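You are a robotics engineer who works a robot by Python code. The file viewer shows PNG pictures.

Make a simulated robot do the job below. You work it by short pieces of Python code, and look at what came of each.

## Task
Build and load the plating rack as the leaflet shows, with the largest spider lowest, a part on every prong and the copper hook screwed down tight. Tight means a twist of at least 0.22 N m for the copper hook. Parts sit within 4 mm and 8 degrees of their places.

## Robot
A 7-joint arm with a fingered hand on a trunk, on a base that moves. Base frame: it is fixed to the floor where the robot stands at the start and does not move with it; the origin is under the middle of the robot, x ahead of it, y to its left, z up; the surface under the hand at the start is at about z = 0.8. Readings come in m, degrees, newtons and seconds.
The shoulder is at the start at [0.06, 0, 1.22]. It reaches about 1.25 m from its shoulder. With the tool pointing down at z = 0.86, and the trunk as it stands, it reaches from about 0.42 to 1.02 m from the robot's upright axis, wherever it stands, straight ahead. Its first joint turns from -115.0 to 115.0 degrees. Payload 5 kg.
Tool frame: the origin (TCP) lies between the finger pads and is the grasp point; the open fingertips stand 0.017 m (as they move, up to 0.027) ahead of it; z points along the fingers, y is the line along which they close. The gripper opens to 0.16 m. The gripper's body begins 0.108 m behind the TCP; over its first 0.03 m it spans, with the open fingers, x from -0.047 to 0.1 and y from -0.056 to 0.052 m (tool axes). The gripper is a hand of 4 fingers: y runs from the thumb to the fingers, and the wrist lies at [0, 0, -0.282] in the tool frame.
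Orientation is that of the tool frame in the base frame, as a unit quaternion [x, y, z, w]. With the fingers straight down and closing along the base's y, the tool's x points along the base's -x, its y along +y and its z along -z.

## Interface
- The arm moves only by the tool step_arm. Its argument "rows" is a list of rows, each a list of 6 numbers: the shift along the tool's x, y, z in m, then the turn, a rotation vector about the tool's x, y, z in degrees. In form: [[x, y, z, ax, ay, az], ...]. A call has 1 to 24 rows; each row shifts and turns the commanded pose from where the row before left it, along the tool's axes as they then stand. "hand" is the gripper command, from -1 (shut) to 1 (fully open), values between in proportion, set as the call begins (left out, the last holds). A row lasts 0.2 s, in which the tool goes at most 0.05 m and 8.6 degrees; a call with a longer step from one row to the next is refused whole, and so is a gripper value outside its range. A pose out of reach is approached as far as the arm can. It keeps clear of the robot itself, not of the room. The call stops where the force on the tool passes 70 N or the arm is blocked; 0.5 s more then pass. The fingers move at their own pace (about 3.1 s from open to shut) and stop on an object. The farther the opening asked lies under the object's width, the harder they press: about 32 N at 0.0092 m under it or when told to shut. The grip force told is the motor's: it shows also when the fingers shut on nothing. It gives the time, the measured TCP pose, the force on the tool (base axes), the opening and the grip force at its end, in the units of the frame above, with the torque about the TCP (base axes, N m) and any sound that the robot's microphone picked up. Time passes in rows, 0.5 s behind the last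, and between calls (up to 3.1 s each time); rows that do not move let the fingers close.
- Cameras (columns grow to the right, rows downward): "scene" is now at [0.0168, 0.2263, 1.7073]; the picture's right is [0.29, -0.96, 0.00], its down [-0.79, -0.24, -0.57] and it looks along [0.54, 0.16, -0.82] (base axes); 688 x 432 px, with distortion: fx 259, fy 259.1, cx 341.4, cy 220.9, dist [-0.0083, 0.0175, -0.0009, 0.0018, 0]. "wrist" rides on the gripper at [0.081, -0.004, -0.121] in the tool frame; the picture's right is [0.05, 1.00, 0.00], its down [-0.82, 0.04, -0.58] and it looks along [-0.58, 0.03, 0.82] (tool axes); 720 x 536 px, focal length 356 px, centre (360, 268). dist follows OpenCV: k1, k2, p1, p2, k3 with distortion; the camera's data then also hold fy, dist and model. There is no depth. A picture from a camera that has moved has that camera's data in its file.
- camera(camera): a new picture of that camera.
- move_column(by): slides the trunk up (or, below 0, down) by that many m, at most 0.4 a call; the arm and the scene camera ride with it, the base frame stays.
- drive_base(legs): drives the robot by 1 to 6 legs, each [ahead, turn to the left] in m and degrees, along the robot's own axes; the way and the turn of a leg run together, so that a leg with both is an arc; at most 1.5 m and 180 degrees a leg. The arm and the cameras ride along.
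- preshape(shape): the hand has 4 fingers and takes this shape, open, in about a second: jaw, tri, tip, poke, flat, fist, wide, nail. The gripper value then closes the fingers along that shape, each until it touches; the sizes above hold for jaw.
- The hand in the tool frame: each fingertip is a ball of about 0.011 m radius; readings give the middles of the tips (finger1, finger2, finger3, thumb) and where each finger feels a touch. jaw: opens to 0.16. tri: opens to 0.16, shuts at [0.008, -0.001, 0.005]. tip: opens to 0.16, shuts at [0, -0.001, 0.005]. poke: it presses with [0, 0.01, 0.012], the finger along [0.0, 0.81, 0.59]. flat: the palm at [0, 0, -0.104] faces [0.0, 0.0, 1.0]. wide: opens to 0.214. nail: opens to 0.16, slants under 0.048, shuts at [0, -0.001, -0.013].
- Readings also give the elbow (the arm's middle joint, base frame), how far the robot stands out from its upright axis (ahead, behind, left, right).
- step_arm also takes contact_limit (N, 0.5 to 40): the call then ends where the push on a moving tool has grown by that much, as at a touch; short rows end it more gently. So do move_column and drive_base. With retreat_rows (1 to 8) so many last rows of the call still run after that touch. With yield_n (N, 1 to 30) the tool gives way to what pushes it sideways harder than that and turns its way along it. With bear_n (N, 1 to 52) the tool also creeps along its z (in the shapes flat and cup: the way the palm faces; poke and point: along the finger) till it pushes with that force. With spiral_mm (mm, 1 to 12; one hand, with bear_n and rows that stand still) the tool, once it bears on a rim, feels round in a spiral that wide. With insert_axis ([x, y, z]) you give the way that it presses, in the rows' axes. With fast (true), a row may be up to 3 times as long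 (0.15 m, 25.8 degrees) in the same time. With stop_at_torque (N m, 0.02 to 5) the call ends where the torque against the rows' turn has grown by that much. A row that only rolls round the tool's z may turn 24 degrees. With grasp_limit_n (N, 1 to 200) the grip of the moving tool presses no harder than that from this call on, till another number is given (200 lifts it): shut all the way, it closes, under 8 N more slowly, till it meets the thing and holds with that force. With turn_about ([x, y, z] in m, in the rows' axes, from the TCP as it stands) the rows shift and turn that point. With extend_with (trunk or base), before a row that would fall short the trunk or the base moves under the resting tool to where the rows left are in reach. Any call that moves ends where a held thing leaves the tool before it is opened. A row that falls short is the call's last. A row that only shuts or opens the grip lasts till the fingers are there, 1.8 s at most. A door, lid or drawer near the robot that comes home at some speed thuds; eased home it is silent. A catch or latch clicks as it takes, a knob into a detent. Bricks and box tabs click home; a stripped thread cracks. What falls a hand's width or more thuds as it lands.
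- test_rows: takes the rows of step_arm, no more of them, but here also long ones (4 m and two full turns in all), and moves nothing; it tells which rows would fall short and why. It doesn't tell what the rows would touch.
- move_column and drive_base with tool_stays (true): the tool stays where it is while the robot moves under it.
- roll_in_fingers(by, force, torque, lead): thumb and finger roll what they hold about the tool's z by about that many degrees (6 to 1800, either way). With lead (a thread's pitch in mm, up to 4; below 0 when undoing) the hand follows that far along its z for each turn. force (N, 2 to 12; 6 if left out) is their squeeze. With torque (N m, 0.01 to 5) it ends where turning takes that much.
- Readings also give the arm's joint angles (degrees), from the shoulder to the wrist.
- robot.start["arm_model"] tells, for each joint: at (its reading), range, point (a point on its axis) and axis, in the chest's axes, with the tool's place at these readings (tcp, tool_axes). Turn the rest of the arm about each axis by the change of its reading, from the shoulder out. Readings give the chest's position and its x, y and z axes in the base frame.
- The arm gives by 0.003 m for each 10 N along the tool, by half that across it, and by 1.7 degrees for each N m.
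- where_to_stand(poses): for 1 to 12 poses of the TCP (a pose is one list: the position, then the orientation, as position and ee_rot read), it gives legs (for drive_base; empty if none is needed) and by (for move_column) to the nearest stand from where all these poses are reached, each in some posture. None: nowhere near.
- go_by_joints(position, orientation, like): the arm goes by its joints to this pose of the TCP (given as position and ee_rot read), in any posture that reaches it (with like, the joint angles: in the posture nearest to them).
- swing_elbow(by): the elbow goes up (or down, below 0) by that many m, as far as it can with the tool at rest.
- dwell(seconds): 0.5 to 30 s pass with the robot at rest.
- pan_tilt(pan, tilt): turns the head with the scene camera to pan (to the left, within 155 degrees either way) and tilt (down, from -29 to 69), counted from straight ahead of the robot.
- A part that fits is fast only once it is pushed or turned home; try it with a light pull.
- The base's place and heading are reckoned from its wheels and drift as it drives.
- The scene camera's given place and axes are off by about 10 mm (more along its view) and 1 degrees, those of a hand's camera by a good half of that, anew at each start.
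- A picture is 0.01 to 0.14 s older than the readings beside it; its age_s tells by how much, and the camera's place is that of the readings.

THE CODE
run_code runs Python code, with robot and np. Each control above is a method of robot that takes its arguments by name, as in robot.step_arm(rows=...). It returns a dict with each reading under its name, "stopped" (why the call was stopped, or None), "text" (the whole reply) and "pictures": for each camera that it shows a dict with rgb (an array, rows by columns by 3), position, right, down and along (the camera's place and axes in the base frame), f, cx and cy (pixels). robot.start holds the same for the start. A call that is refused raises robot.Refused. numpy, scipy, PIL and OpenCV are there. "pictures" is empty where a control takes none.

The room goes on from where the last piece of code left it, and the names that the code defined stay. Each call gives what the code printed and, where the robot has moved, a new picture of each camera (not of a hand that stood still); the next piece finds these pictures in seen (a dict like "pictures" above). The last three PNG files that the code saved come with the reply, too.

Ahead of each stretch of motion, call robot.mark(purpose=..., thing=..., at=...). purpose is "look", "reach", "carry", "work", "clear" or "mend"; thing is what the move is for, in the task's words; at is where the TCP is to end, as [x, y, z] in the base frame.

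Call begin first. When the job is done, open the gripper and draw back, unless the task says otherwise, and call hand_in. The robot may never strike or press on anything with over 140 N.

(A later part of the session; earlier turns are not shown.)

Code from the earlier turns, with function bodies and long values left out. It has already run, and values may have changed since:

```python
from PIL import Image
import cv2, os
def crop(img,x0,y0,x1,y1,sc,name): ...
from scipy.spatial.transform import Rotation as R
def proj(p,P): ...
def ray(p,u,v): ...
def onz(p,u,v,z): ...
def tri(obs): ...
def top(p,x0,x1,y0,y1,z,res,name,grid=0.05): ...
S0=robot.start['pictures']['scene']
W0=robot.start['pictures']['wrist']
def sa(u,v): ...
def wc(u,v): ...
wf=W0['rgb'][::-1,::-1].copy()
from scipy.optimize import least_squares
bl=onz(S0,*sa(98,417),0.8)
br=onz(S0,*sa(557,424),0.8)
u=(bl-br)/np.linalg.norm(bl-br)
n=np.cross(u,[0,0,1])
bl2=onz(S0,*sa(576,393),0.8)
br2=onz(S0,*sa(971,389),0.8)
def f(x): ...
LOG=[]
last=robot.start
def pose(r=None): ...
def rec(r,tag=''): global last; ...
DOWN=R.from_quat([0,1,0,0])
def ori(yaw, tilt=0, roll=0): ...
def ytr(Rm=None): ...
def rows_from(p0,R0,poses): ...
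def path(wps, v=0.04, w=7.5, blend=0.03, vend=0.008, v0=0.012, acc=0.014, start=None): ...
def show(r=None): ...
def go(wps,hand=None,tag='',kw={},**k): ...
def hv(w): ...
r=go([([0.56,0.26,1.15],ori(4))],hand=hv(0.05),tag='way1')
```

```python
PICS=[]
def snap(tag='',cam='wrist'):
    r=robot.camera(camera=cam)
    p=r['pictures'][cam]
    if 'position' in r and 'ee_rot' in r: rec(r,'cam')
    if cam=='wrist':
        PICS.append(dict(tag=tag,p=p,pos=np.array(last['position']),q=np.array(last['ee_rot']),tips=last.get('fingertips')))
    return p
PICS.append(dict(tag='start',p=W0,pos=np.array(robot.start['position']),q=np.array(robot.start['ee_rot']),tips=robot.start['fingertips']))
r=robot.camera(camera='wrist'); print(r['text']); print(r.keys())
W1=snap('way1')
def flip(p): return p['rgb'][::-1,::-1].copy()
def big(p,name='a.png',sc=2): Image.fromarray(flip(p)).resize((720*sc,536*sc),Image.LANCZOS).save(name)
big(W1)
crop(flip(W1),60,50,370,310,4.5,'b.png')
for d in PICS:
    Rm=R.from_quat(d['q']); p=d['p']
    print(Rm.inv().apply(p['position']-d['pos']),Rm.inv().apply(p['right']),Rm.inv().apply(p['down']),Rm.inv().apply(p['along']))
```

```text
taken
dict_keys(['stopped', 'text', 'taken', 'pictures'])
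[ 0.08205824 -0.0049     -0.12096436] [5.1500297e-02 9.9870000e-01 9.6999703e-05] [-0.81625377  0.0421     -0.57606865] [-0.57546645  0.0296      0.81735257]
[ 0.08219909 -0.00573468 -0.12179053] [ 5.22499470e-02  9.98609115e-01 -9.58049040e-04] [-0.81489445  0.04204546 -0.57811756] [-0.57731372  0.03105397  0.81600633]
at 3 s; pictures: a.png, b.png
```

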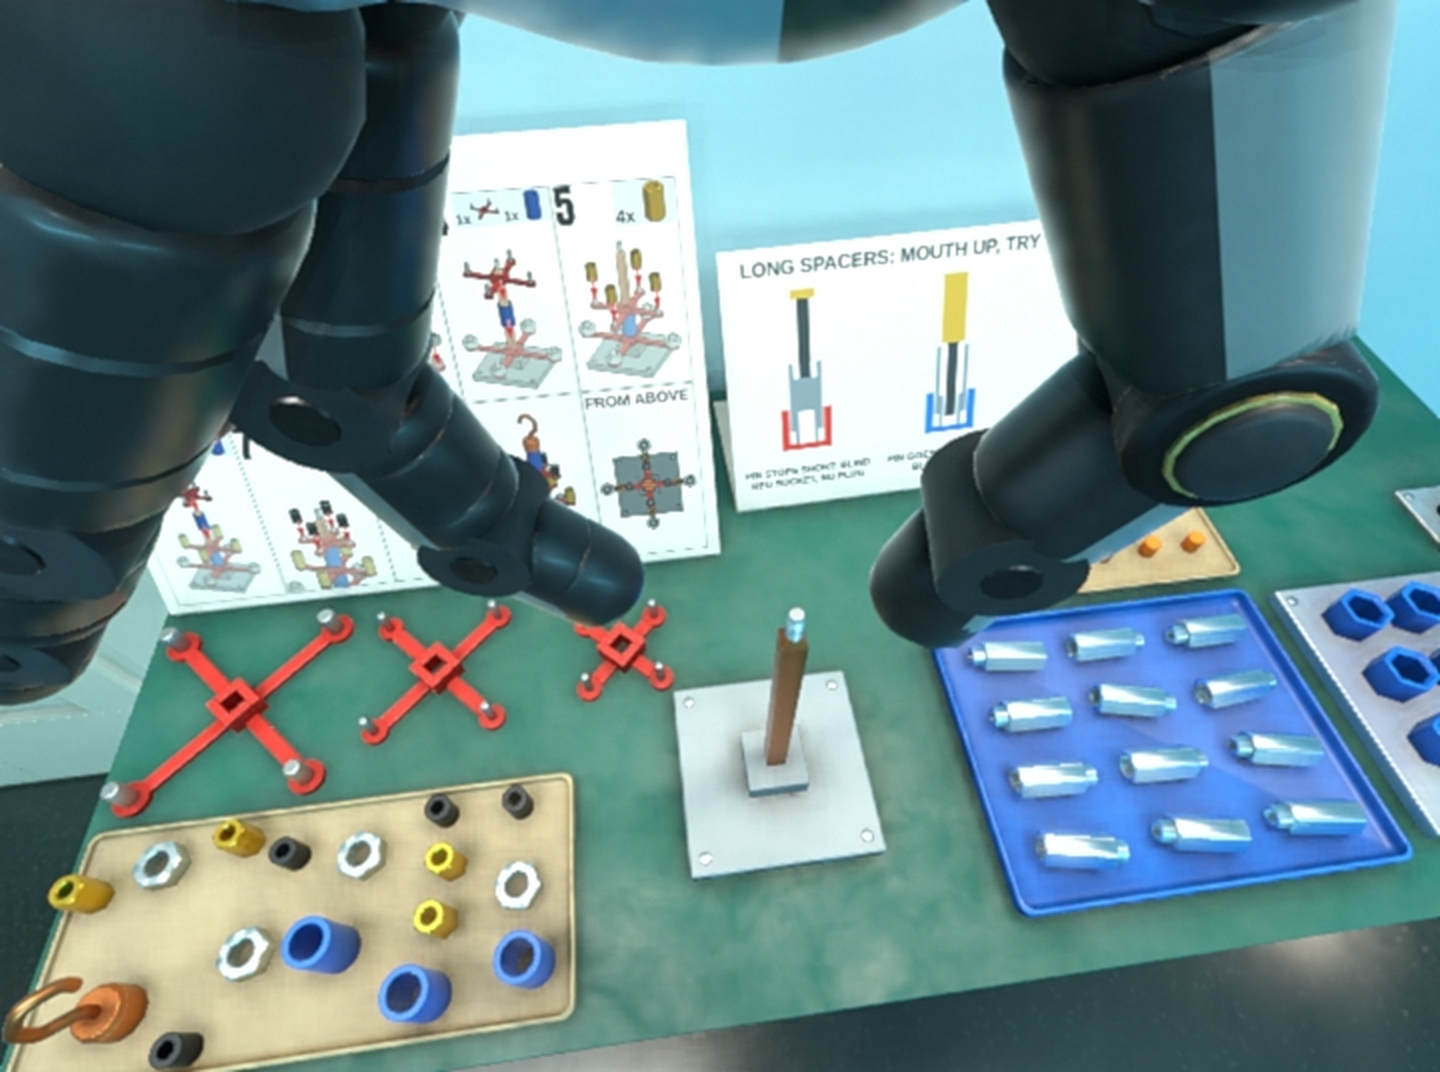

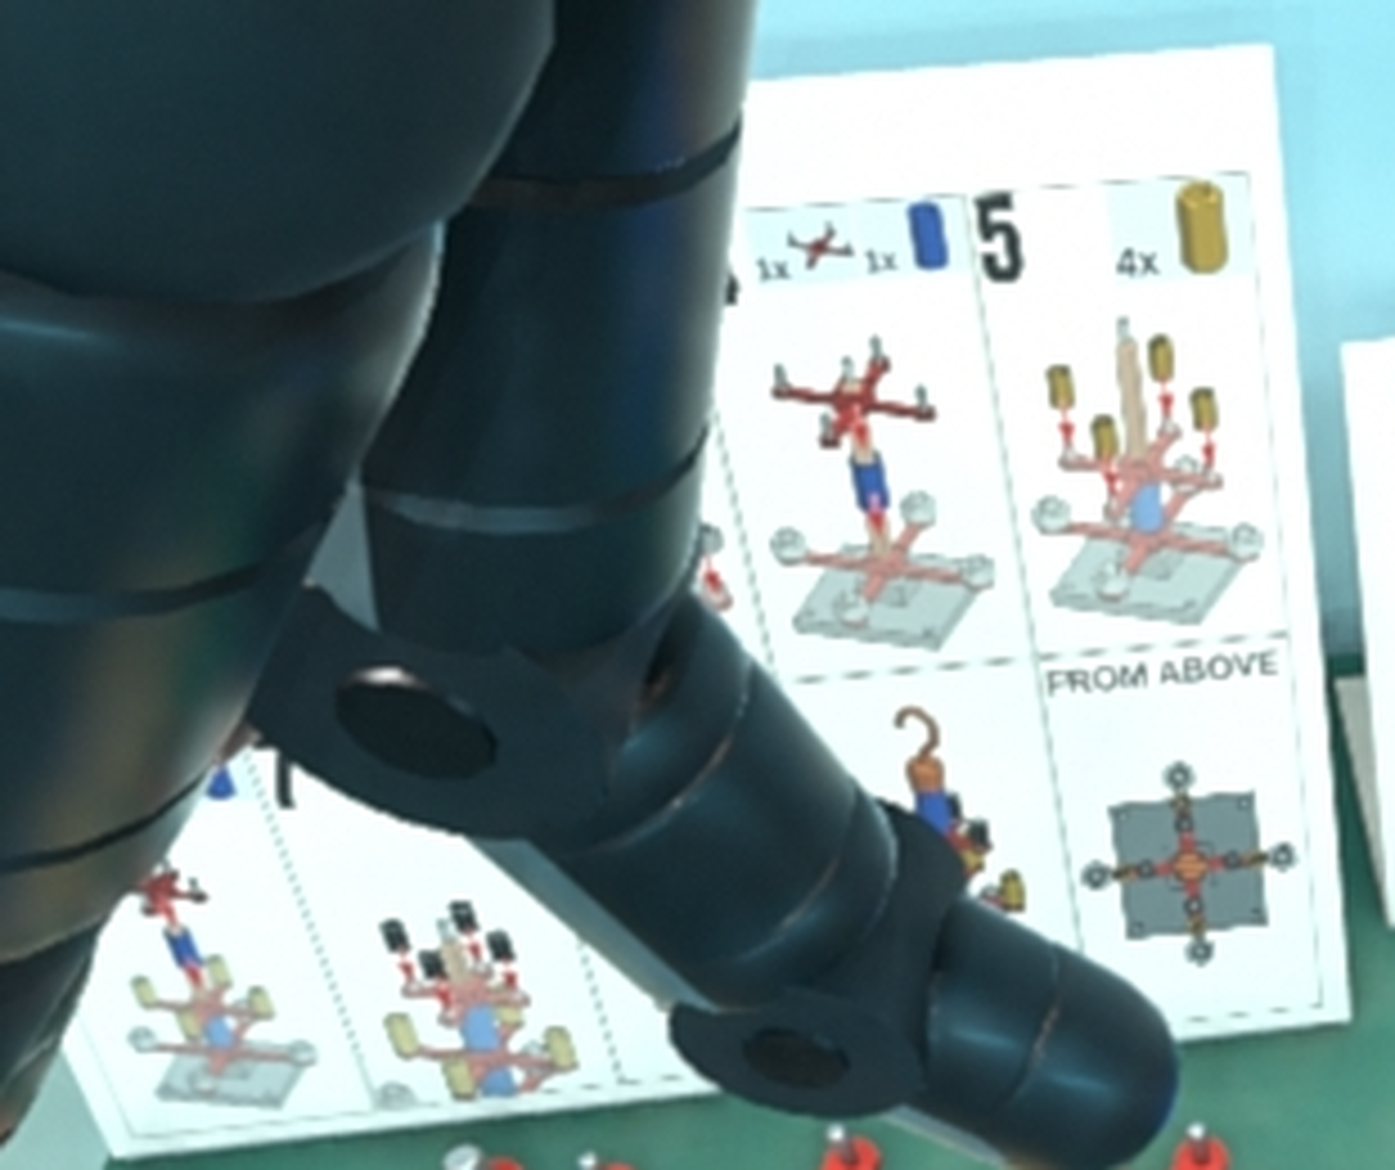

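```python
# nominal hand-eye from the first (resting) picture
d=PICS[0]; Rm=R.from_quat(d['q']); p=d['p']
def camR(p): return R.from_matrix(np.c_[p['right'],p['down'],p['along']])
HE_t0=Rm.inv().apply(p['position']-d['pos']); HE_R0=Rm.inv()*camR(p)
def toolpose(p):
    Rt=camR(p)*HE_R0.inv(); return p['position']-Rt.apply(HE_t0),Rt
def snap(tag='',cam='wrist'):
    global last
    r=robot.camera(camera=cam); p=r['pictures'][cam]
    if cam=='wrist':
        t,Rt=toolpose(p); PICS.append(dict(tag=tag,p=p,pos=t,q=Rt.as_quat(),tips=last.get('fingertips')))
        last=dict(last); last['position']=list(np.round(t,5)); last['ee_rot']=list(Rt.as_quat())
        print('pic',len(PICS)-1,tag,np.round(t,4),ytr(Rt))
    return p
W1=snap('way1b')
r=go([([0.56,0.47,1.02],ori(32))],tag='way2')
W2=snap('way2'); big(W2)
```

```text
pic 2 way1b [0.5588 0.2613 1.1497] [ 4.06 -0.09  0.19]
t 5.7 p [0.5585, 0.4711, 1.0204] ytr [32.05 -0.14 -0.08] F [-0.4, 0.3, -0.4] T [0.01, -0.01, 0.01] w 0.0504 gf 0.0 stop None
    fingertips: [[0.0307, 0.125, -0.0156], [0.0004, 0.0349, 0.0065], [-0.0304, 0.1257, -0.0146], [-0.0002, -0.0378, 0.0042]]
    joint angles: [-26.3, 38.5, 23.5, 98.6, -19.9, 47.2, -63.1]
    joints allow a turn about the tool's z of: [300.0, -140.0]
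pic 3 way2 [0.5594 0.4716 1.0206] [ 3.198e+01 -1.000e-01 -3.000e-02]
at 6 s; pictures: scene, wrist, a.png
```

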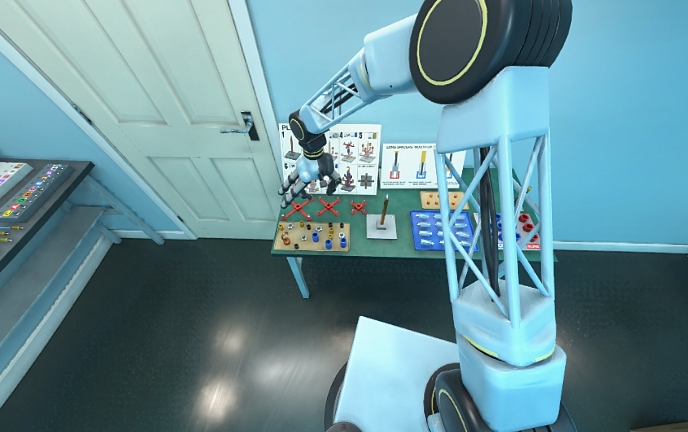

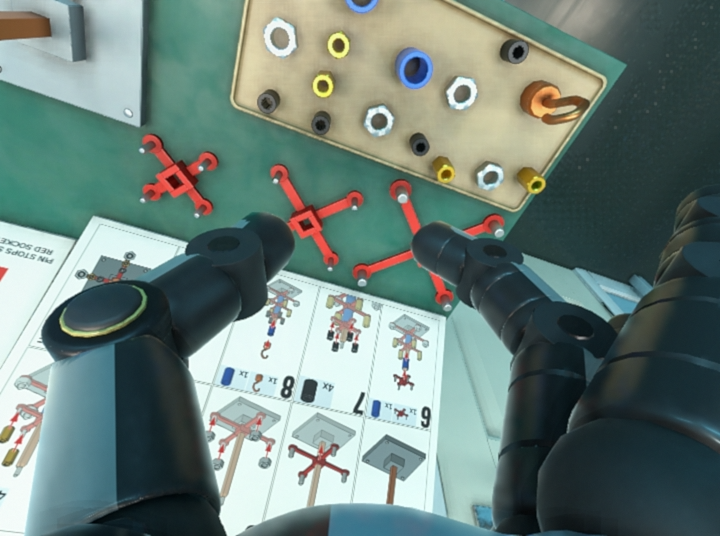

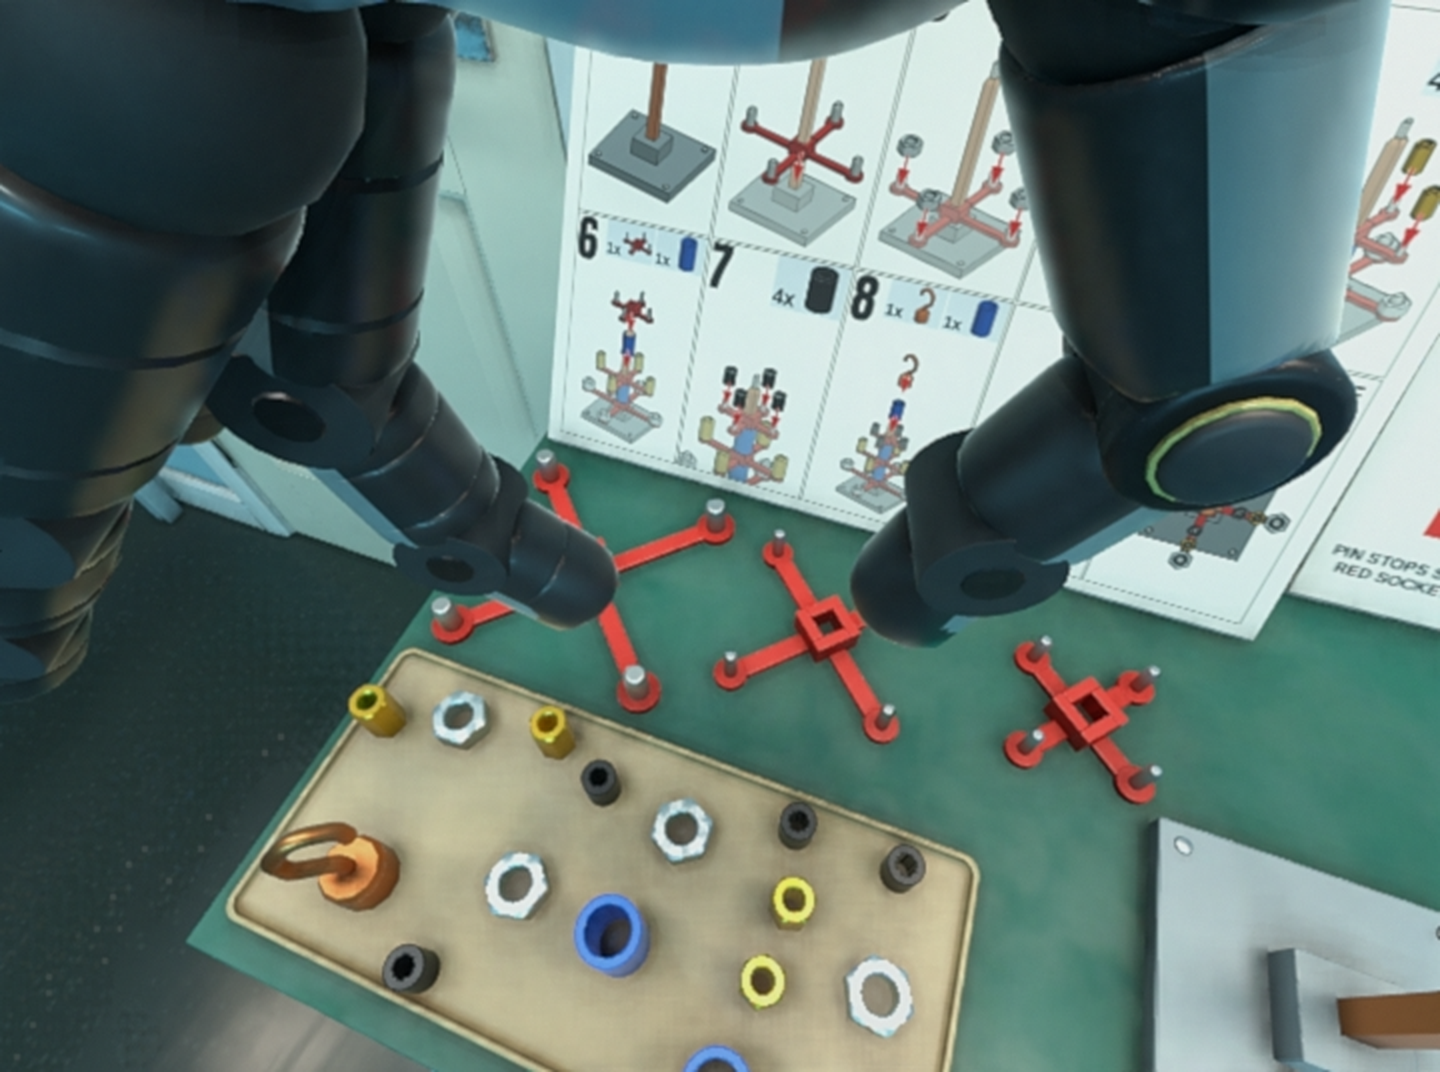

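```python
def zoom(i,x0,y0,x1,y1,sc,name,pts=None,step=10,lines=None):
    # flipped-picture coordinates (0..719, 0..535), with ticks
    p=PICS[i]['p'] if isinstance(i,int) else i
    im=np.array(Image.fromarray(flip(p)[y0:y1,x0:x1]).resize((int((x1-x0)*sc),int((y1-y0)*sc)),Image.BICUBIC))
    T=lambda u,v:(int(round(((u-x0+.5)*sc-.5)*16)),int(round(((v-y0+.5)*sc-.5)*16)))
    if lines is not None:
        for L,c in lines:
            for a,b in zip(L[:-1],L[1:]): cv2.line(im,T(*a),T(*b),c,1,cv2.LINE_AA,4)
    if pts is not None:
        for u,v in pts: cv2.circle(im,T(u,v),32,(255,0,255),-1,cv2.LINE_AA,4)
    if name: Image.fromarray(im).save(name)
    global Z; Z[name]=(x0,y0,sc)
    return im
Z={}
def unz(x0,y0,sc,U,V): return (719-(x0+(U+.5)/sc-.5),535-(y0+(V+.5)/sc-.5))
zoom(2,40,285,460,450,3.6,'a.png'); zoom(3,200,210,620,440,3.6,'b.png'); zoom(0,0,365,420,536,3.6,'c.png')
```

```text
at 6 s; pictures: a.png, b.png, c.png
```

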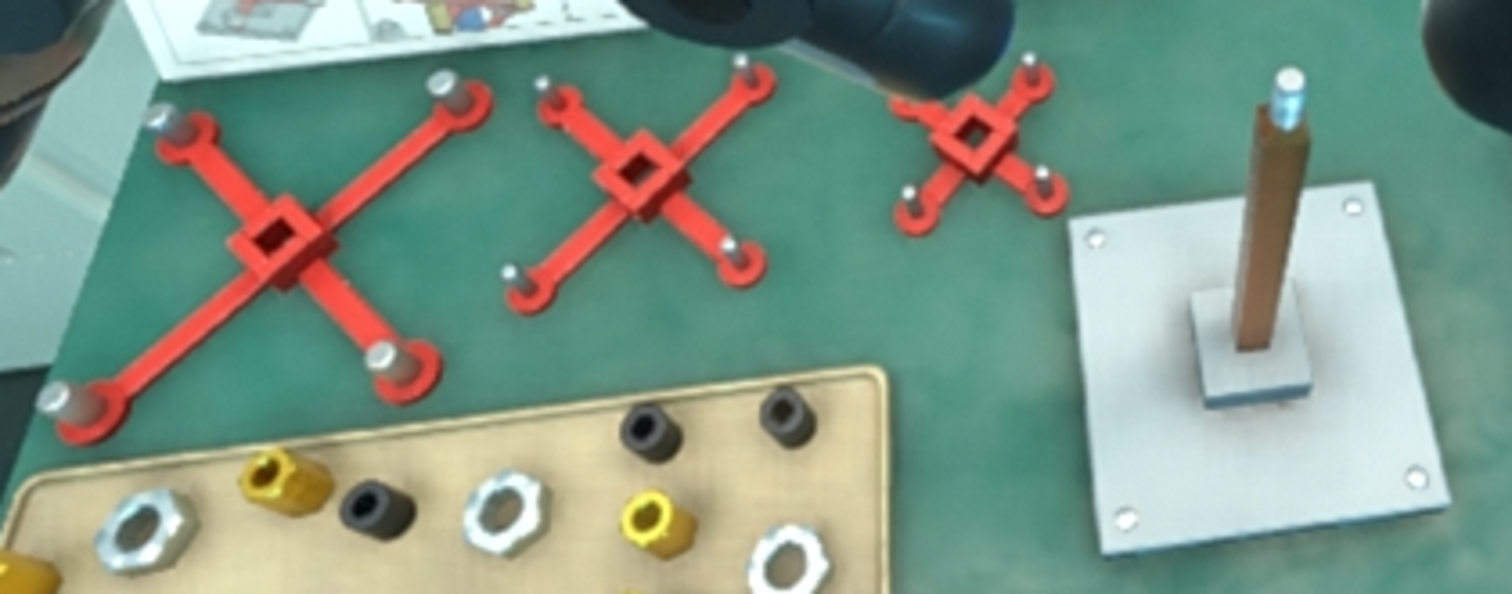

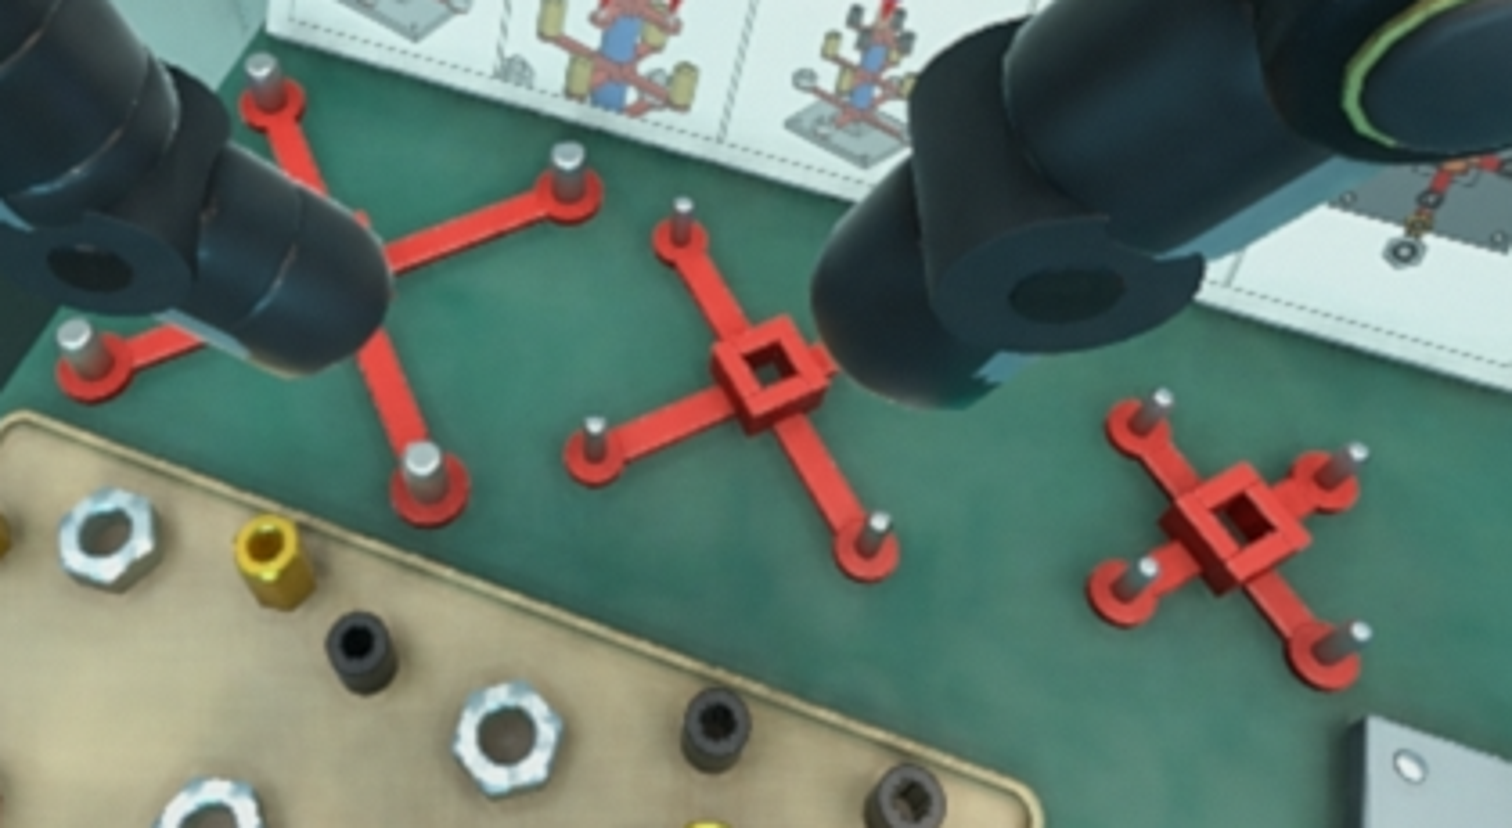

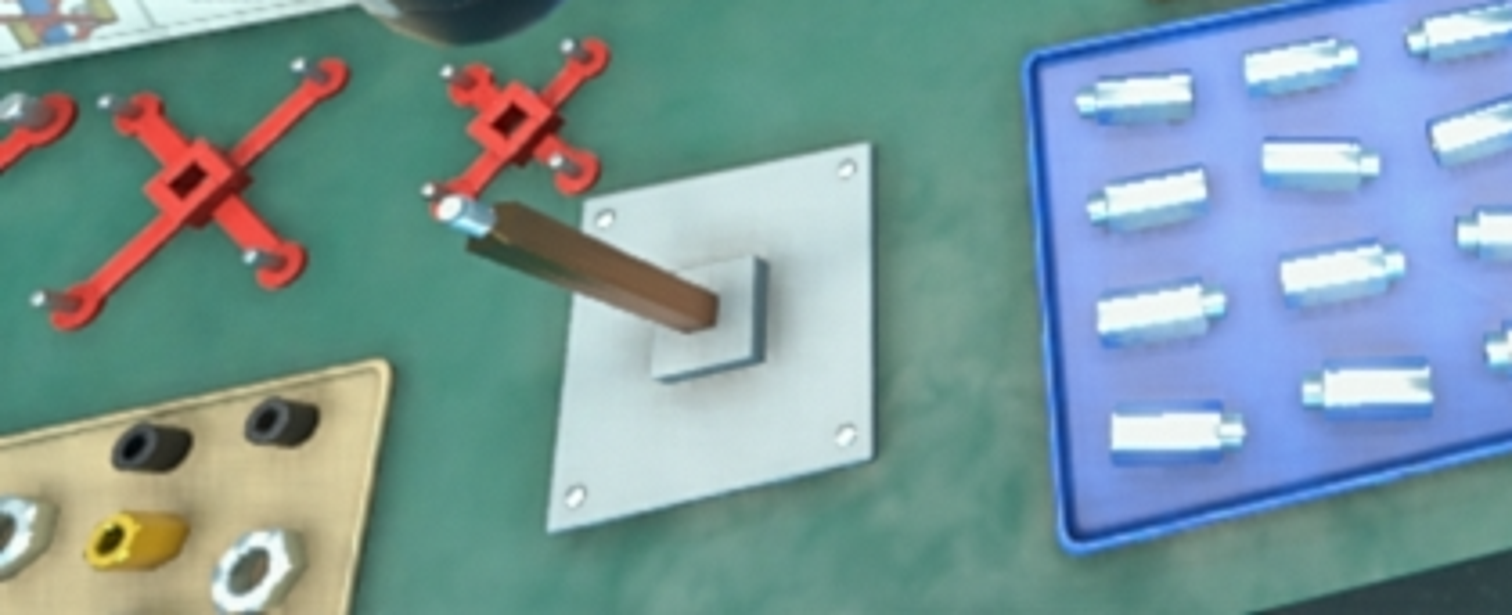

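```python
OBS={}
def add(i,z,d):
    for n,(U,V) in d.items(): OBS.setdefault(n,{})[i]=unz(*z,U,V)
add(2,(40,285,3.6),dict(Lfl=(160,118),Lfr=(443,84),Lnr=(381,356),Lnl=(55,396),Mfl=(542,83),Mfr=(741,62),Mnr=(729,245),Mnl=(511,272),Sfr=(1030,61),Snr=(1043,174),Snl=(910,193),Lh=(273,238),Mh=(637,171),Sh=(972,133),Pfl=(1096,238),Pfr=(1353,206),Pnr=(1416,478),Pnl=(1126,518),stud=(1290,78),K1=(785,411),K2=(645,428),K3=(366,505),Y1=(265,473),Y2=(648,514),N1=(138,531),N2=(503,513),N3=(788,567),Cfl=(1069,218),Cfr=(1371,182),Cnr=(1449,505),Cnl=(1101,553),Bnl=(1204,396),Bnr=(1311,382),Bfr=(1294,280),Bfl=(1190,292)))
add(3,(200,210,3.6),dict(Lfl=(262,66),Lfr=(568,155),Lnr=(421,458),Lnl=(75,333),Mfl=(683,206),Mnr=(880,521),Mnl=(595,425),Sfl=(1163,398),Sfr=(1358,452),Snr=(1361,631),Snl=(1148,567),Mh=(769,366),Sh=(1244,521),Pfl=(1410,766),K1=(911,799),K2=(716,717),K3=(356,641),Y1=(267,546),N1=(105,534),N2=(508,739),Cfl=(1366,716)))
add(0,(0,365,3.6),dict(Lfr=(13,106),Mfl=(106,103),Mfr=(299,66),Mnr=(251,258),Mnl=(39,299),Sfl=(448,72),Sfr=(568,46),Snr=(556,163),Snl=(429,190),Mh=(187,181),Sh=(508,120),Pfl=(605,217),Pfr=(847,168),Pnr=(846,434),Pnl=(575,495),stud=(449,208),K1=(267,421),K2=(135,447),Y2=(107,541),N3=(248,571),Cfl=(584,200),Cfr=(869,143),Cnr=(873,457),Cnl=(547,531),Bnl=(651,377),Bnr=(752,357),Bfr=(754,256)))
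HE=np.zeros(6); DP={}
def cam(i,he=None,dp=None):
    he=HE if he is None else he
    d=PICS[i]; dp=DP.get(i,np.zeros(6)) if dp is None else dp
    Rt=R.from_rotvec(dp[3:])*R.from_quat(d['q']); t=d['pos']+dp[:3]
    Rc=Rt*R.from_rotvec(he[3:6])*HE_R0; M=Rc.as_matrix()
    return dict(position=t+Rt.apply(HE_t0+he[:3]),right=M[:,0],down=M[:,1],along=M[:,2],f=356.0,cx=359.5,cy=267.5,rgb=d['p']['rgb'])
TOBS=[]  # (tool-frame point, pixel, sigma)
def tcam(he=None):
    he=HE if he is None else he
    M=(R.from_rotvec(he[3:6])*HE_R0).as_matrix()
    return dict(position=HE_t0+he[:3],right=M[:,0],down=M[:,1],along=M[:,2],f=356.0,cx=359.5,cy=267.5)
def ba(extra=None,sp=0.0003,sr=0.06,verbose=True):
    global HE,DP,X3
    names=[n for n in OBS if len(OBS[n])>1]; ids=sorted({i for n in names for i in OBS[n]})
    X0=np.array([tri([(cam(i),*uv) for i,uv in OBS[n].items()])[0] for n in names])
    per={i:([k for k,n in enumerate(names) if i in OBS[n]],np.array([OBS[n][i] for n in names if i in OBS[n]])) for i in ids}
    def res(x):
        he=x[:6]; dp=x[6:6+6*len(ids)].reshape(-1,6); X=x[6+6*len(ids):].reshape(-1,3); o=[]
        for k,i in enumerate(ids): o.append(((proj(cam(i,he,dp[k]),X[per[i][0]])-per[i][1])/0.35).ravel())
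        o+=[he[:3]/0.005,he[3:]/np.radians(0.6),dp[:,:3].ravel()/sp,dp[:,3:].ravel()/np.radians(sr)]
        if extra: o.append(extra(he,dict(zip(names,X))))
        return np.concatenate(o)
    r=least_squares(res,np.r_[HE,np.zeros(6*len(ids)),X0.ravel()],x_scale=0.001,loss='soft_l1',f_scale=2)
    HE=r.x[:6]; DP={i:r.x[6+6*k:12+6*k] for k,i in enumerate(ids)}; X3=dict(zip(names,r.x[6+6*len(ids):].reshape(-1,3)))
    C=np.linalg.inv(r.jac.T@r.jac); sd=np.sqrt(np.diag(C))
    print('HE mm',np.round(HE[:3]*1e3,2),'deg',np.round(np.degrees(HE[3:]),2),'sd',np.round(sd[:3]*1e3,2),np.round(np.degrees(sd[3:6]),2),'cost',r.cost,len(r.fun))
    for i in ids: print(' dp',i,np.round(DP[i][:3]*1e3,2),np.round(np.degrees(DP[i][3:]),3))
    if verbose:
        for n in names: print(n,np.round(X3[n],4),[(i,*np.round(proj(cam(i),X3[n])[0]-uv,1).tolist()) for i,uv in OBS[n].items()])
ba()
```

```text
HE mm [0.71 1.99 0.  ] deg [-0.66 -0.18  0.29] sd [2.56 2.11 5.  ] [0.12 0.28 0.2 ] cost 19.38816753644823 186
 dp 0 [ 0.    0.01 -0.03] [ 0.003  0.005 -0.021]
 dp 2 [ 0.01 -0.01  0.09] [ 0.005 -0.009 -0.014]
 dp 3 [-0.01 -0.01 -0.06] [-0.003  0.001  0.032]
Lfl [0.6641 0.6765 0.8215] [(2, 0.1, 0.2), (3, -0.0, -0.2)]
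Lfr [0.6922 0.572  0.8192] [(2, -0.1, 0.2), (3, 0.1, -0.1), (0, 0.0, -0.1)]
Lnr [0.5841 0.5448 0.8214] [(2, -0.0, -0.0), (3, -0.0, 0.0)]
Lnl [0.5576 0.6495 0.8241] [(2, -0.0, -0.1), (3, -0.0, 0.1)]
Mfl [0.6953 0.5309 0.8205] [(2, -0.1, -0.4), (3, -0.0, 0.1), (0, 0.1, 0.2)]
Mfr [0.7147 0.4548 0.8195] [(2, -0.0, -0.0), (0, 0.0, 0.0)]
Mnr [0.6379 0.435  0.8209] [(2, -0.1, -0.0), (3, 0.1, -0.3), (0, 0.2, 0.5)]
Mnl [0.6187 0.5116 0.8212] [(2, 0.1, -0.1), (3, -0.0, -0.0), (0, -0.0, 0.1)]
Sfr [0.7283 0.338  0.82  ] [(2, 0.0, 0.4), (3, 0.1, -0.2), (0, 0.0, -0.0)]
Snr [0.6793 0.3243 0.8207] [(2, -0.1, 0.3), (3, 0.1, -0.4), (0, 0.2, 0.3)]
Snl [0.6659 0.3732 0.8204] [(2, -0.0, 0.1), (3, 0.0, 0.0), (0, -0.0, -0.1)]
Mh [0.666  0.4831 0.8132] [(2, -0.2, -0.1), (3, 0.0, 0.4), (0, -0.0, -0.4)]
Sh [0.6965 0.3557 0.8135] [(2, -0.4, -0.0), (3, 0.1, 0.3), (0, 0.0, -0.5)]
Pfl [0.6606 0.3017 0.8084] [(2, -0.1, 0.0), (3, -0.0, 0.2), (0, -0.0, -0.3)]
Pfr [0.6855 0.2053 0.8062] [(2, 0.0, 0.1), (0, -0.0, -0.1)]
Pnr [0.5884 0.1813 0.8059] [(2, 0.0, 0.0), (0, -0.0, -0.0)]
Pnl [0.5641 0.2779 0.8083] [(2, 0.0, 0.1), (0, -0.0, -0.1)]
stud [0.6249 0.241  1.0081] [(2, -0.0, -0.0), (0, 0.0, 0.0)]
K1 [0.582  0.3984 0.8206] [(2, 0.6, -0.1), (3, -0.1, -0.1), (0, -0.2, 0.2)]
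K2 [0.5717 0.4447 0.8202] [(2, 0.5, 0.4), (3, 0.0, -0.6), (0, -0.1, 0.4)]
K3 [0.5371 0.5281 0.8196] [(2, 0.0, -0.0), (3, -0.0, 0.0)]
Y1 [0.5406 0.5574 0.8331] [(2, 0.0, -0.2), (3, -0.1, 0.1)]
Y2 [0.5429 0.4282 0.8333] [(2, -0.1, -0.2), (0, 0.1, 0.2)]
N1 [0.5214 0.6029 0.8152] [(2, -0.0, 0.0), (3, 0.0, -0.0)]
N2 [0.5407 0.484  0.815 ] [(2, 0.0, -0.0), (3, -0.0, 0.0)]
N3 [0.5358 0.3847 0.8156] [(2, 0.1, 0.2), (0, -0.1, -0.2)]
Cfl [0.6671 0.3133 0.8077] [(2, 0.0, -0.4), (3, -0.1, 0.4), (0, -0.1, -0.3)]
Cfr [0.6964 0.1985 0.8057] [(2, -0.0, -0.0), (0, 0.0, 0.0)]
Cnr [0.5816 0.1698 0.8034] [(2, 0.0, 0.0), (0, -0.0, -0.0)]
Cnl [0.5527 0.2848 0.8072] [(2, 0.0, 0.0), (0, -0.0, -0.0)]
Bnl [0.6026 0.2556 0.8234] [(2, 0.0, 0.0), (0, -0.0, -0.0)]
Bnr [0.6115 0.2194 0.8221] [(2, -0.1, -0.2), (0, 0.1, 0.3)]
Bfr [0.6461 0.2274 0.8255] [(2, 0.0, 0.1), (0, -0.0, -0.1)]
Sfl [0.7147 0.3868 0.82  ] [(3, 0.0, -0.0), (0, 0.0, 0.0)]
at 6 s; pictures: none, as the robot has not moved
```

```python
def fl(uv): return np.array([719,535])-np.asarray(uv)
def sphere_outline(c,X,r,n=60):
    d=np.asarray(X)-c['position']; L=np.linalg.norm(d); d=d/L
    a=np.cross(d,[1,0,0]); a/=np.linalg.norm(a); b=np.cross(d,a); t=np.linspace(0,2*np.pi,n)
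    rr=r*np.sqrt(1-(r/L)**2); C=np.asarray(X)-d*r*r/L
    return fl(proj(c,C+rr*(np.outer(np.cos(t),a)+np.outer(np.sin(t),b))))
tc=tcam()
L=[(sphere_outline(tc,t,0.011),(255,255,0)) for t in PICS[3]['tips']]
zoom(3,170,170,560,350,3.9,'a.png',lines=L)
zoom(3,490,305,600,415,10,'b.png')
zoom(3,340,250,460,380,8,'c.png')
```

```text
at 6 s; pictures: a.png, b.png, c.png
```

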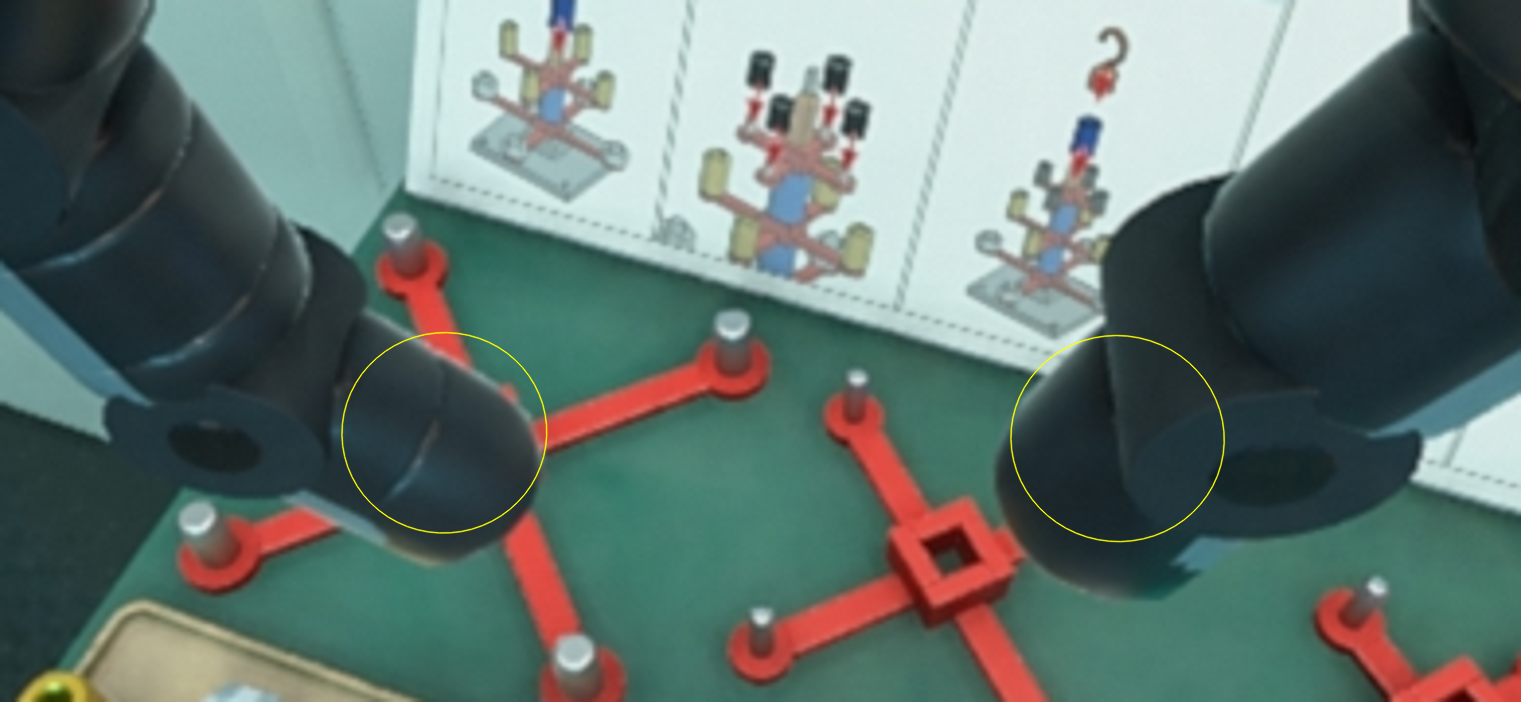

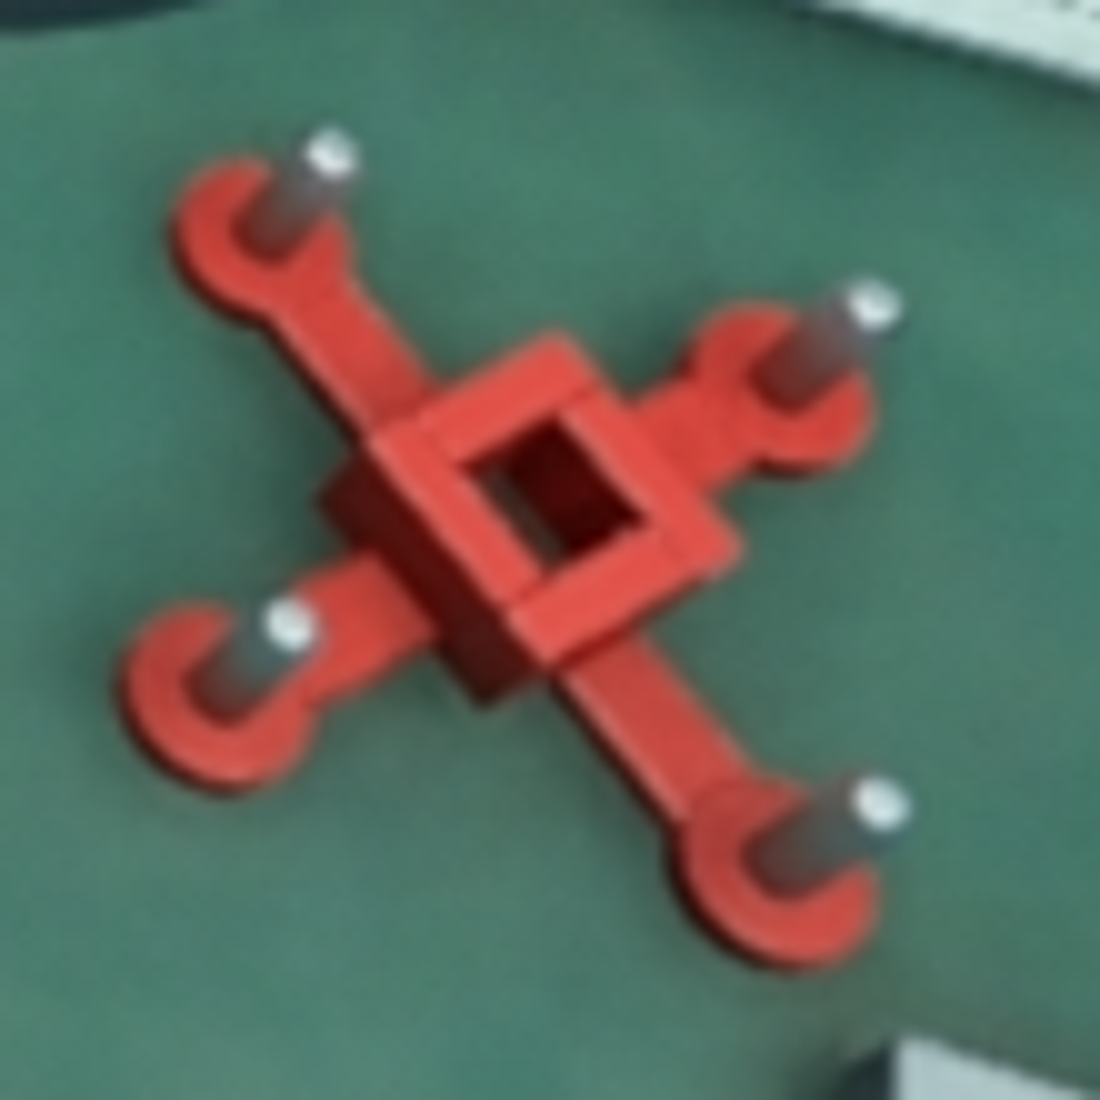

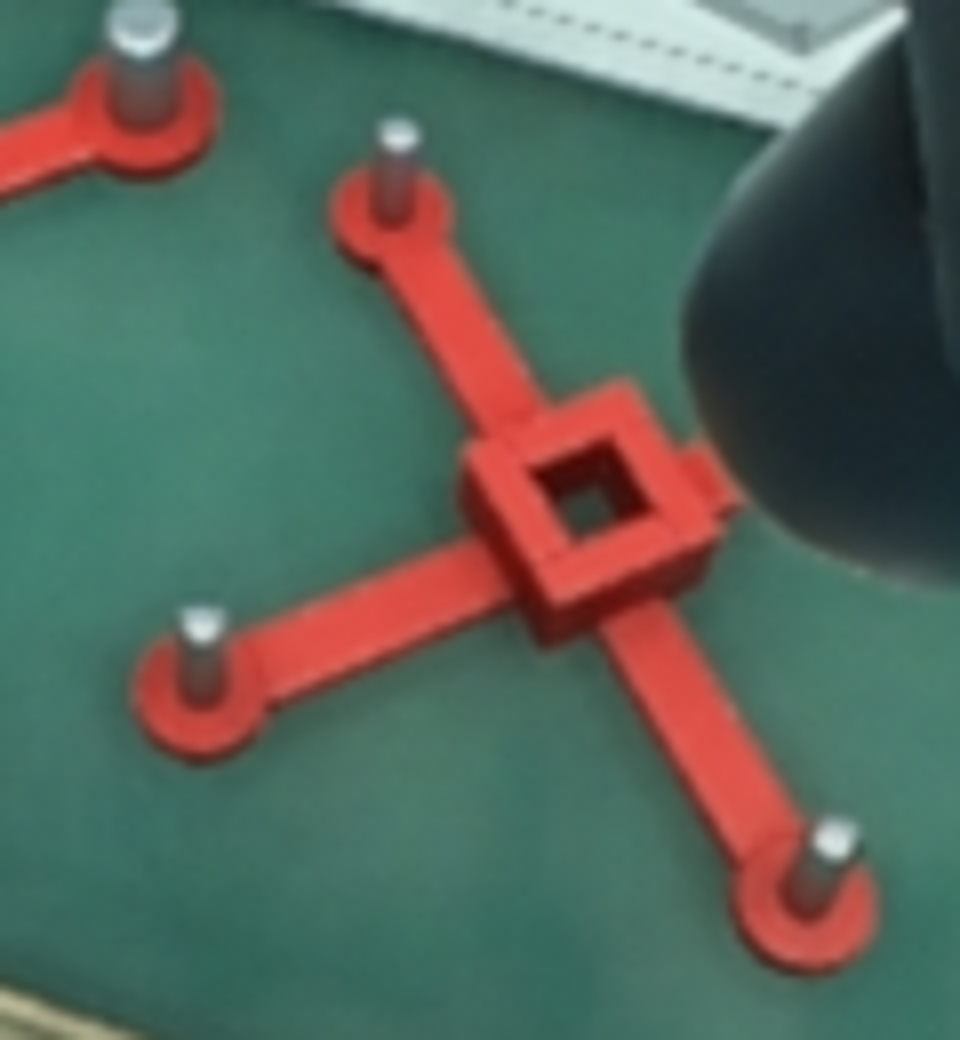

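```python
from scipy.ndimage import map_coordinates, gaussian_filter
def edges(i,uv,nrm,rng=3.0,sig=0.6,sign=0):
    # uv, nrm in raw picture coords; strongest colour step along the normal
    img=gaussian_filter(PICS[i]['p']['rgb'].astype(float),(sig,sig,0))
    s=np.arange(-rng,rng+.01,0.1); out=[];st=[]
    for p,n in zip(uv,nrm):
        q=p+np.outer(s,n); v=np.stack([map_coordinates(img[...,c],[q[:,1],q[:,0]],order=1,mode='nearest') for c in range(3)],1)
        k=7; dv=(v[2*k:]-v[:-2*k]); g=np.linalg.norm(dv,axis=1)
        if sign: g=g*(sign*dv.sum(1)>0)
        j=np.argmax(g); lo,hi=max(0,j-6),min(len(g),j+7); w=np.maximum(g[lo:hi]-0.8*g[j],0)+1e-9
        out.append(p+n*(s[k:-k][lo:hi]@w/w.sum())); st.append(g[j]*(0<j<len(g)-1))
    return np.array(out),np.array(st)
def fitball(i,c0,r0,a0,a1,rng=5):
    c=np.array(c0,float); r=r0
    for it in range(3):
        a=np.radians(np.linspace(a0,a1,30)); n=np.c_[np.cos(a),np.sin(a)]
        e,st=edges(i,fl(c+r*n),-n,rng if it==0 else 3); e=fl(e)[st>15]
        s=least_squares(lambda x:np.linalg.norm(e-x[:2],axis=1)-x[2],[*c,r],loss='soft_l1',f_scale=0.3); c,r=s.x[:2],s.x[2]
    return c,r,np.std(s.fun),e
f=fitball(3,(170+440/3.9,170+465/3.9),25,-25,95); t=fitball(3,(170+1125/3.9,170+472/3.9),32,85,205)
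print(f[:3],t[:3])
zoom(3,170,170,560,350,3.9,'a.png',pts=np.r_[f[3],t[3]])
for b,tp in ((f,PICS[3]['tips'][1]),(t,PICS[3]['tips'][3])):
    d=ray(tc,*fl(b[0])); s=(np.array(tp)-tc['position'])@d; print(tp,'radius at that distance',b[1]/356*s,'offset',tc['position']+d*s-tp)
c=cam(3)
for n,q in dict(a=(555,328),b=(748,548),c=(548,672),d=(362,440),ha=(560,410),hb=(655,522),hc=(548,585),hd=(452,466)).items():
    print(n,np.round(onz(c,*unz(490,305,10,*q),0.8135),4))
for n,(top_,bot) in dict(c=((548,672),(483,712)),d=((362,440),(313,497))).items():
    P=onz(c,*unz(490,305,10,*top_),0.8135); zs=np.linspace(0.79,0.815,251)
    e=[np.linalg.norm(proj(c,[P[0],P[1],z])[0]-unz(490,305,10,*bot)) for z in zs]; print(n,zs[np.argmin(e)],min(e))
for n,q in dict(Snl=(220,688),Snr=(782,868),Sfl=(262,236),Sfr=(780,388)).items():
    P=X3[n]; e=[np.linalg.norm(proj(c,[P[0],P[1],z])[0]-unz(490,305,10,*q)) for z in zs]; print(n,zs[np.argmin(e)],min(e))
```

```text
(array([283.93105015, 289.16612565]), np.float64(23.433470097137906), np.float64(0.37731370655803037)) (array([454.82335449, 291.55042528]), np.float64(29.494328280244396), np.float64(0.5031602089956976))
[0.0004, 0.0349, 0.0065] radius at that distance 0.010291874291986226 offset [ 0.00316799 -0.00021393  0.0020001 ]
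[-0.0002, -0.0378, 0.0042] radius at that distance 0.012767945230884363 offset [0.00340303 0.00021143 0.00218369]
a [0.7134 0.3613 0.8135]
b [0.7015 0.3391 0.8135]
c [0.6789 0.3508 0.8135]
d [0.6914 0.3729 0.8135]
ha [0.7052 0.3582 0.8135]
hb [0.6991 0.3471 0.8135]
hc [0.6872 0.3535 0.8135]
hd [0.6937 0.3649 0.8135]
c 0.7999 1.0293476385100129
d 0.7996 0.35357780399688427
Snl 0.8024 0.4632689641987774
Snr 0.8021 0.09359293883840397
Sfl 0.8013 0.4854762277877783
Sfr 0.8008 0.07076310157880604
at 6 s; pictures: a.png
```

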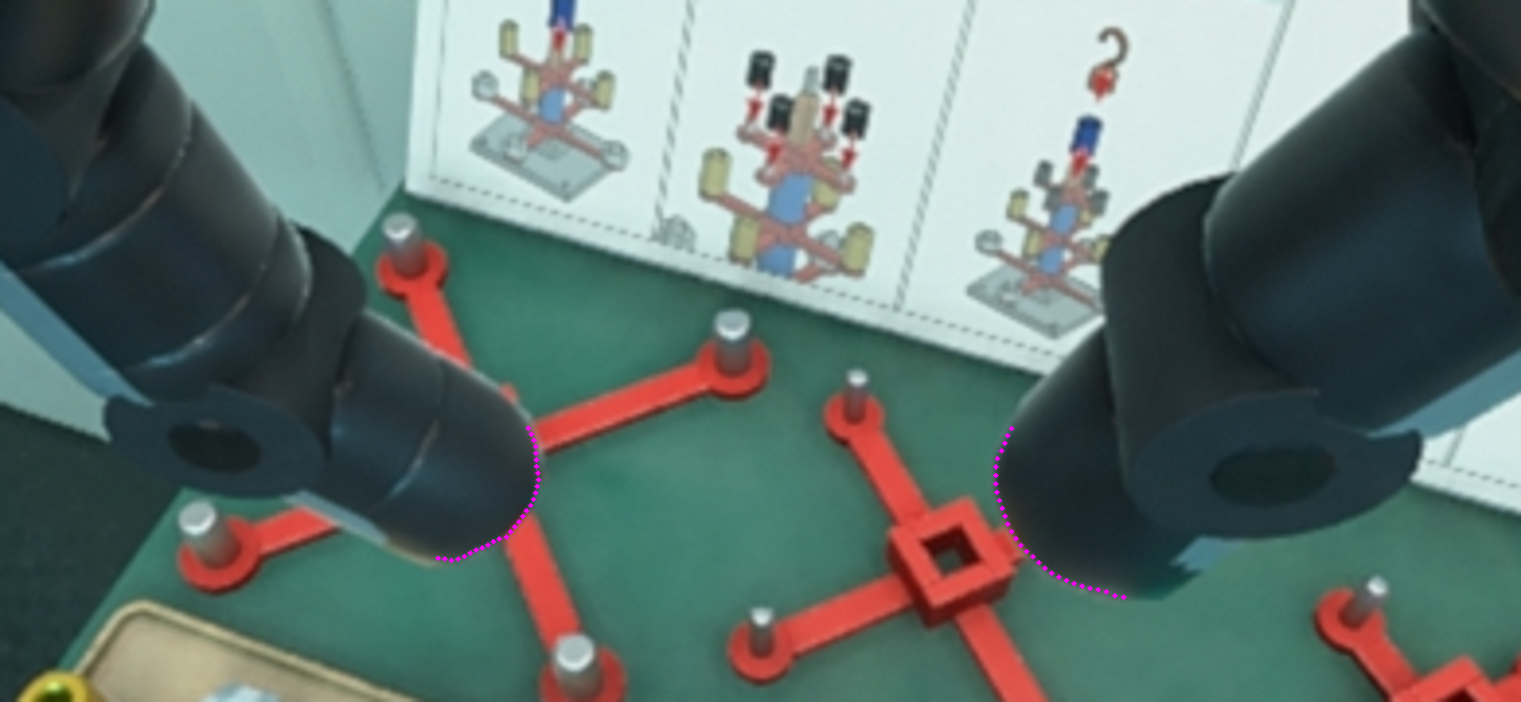

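```python
print(robot.test_rows(rows=path([([0.6245,0.6107,0.90],ori(14,30))]))['text'])
r=go([([0.615,0.608,0.905],ori(14,30))],tag='overL')
W=snap('overL'); big(W)
```

```text
every row is in reach
fingertips at the last pose, as now bent (base frame): [[0.563, 0.721, 0.897], [0.62, 0.642, 0.894], [0.614, 0.733, 0.927], [0.637, 0.571, 0.896]]
t 7.8 p [0.6167, 0.6051, 0.904] ytr [14.11 29.86 -0.32] F [0.2, 0.8, 0.9] T [-0.02, 0.03, -0.02] w 0.0504 gf 0.1 stop None
    fingertips: [[0.0307, 0.125, -0.0156], [0.0004, 0.0349, 0.0065], [-0.0304, 0.1257, -0.0146], [-0.0002, -0.0378, 0.0042]]
    joint angles: [-60.1, 50.9, -9.0, 94.9, -47.3, 17.2, -4.7]
    joints allow a turn about the tool's z of: [270.0, -180.0]
pic 4 overL [0.6166 0.606  0.9058] [14.11 29.96 -0.29]
at 8 s; pictures: scene, wrist, a.png
```

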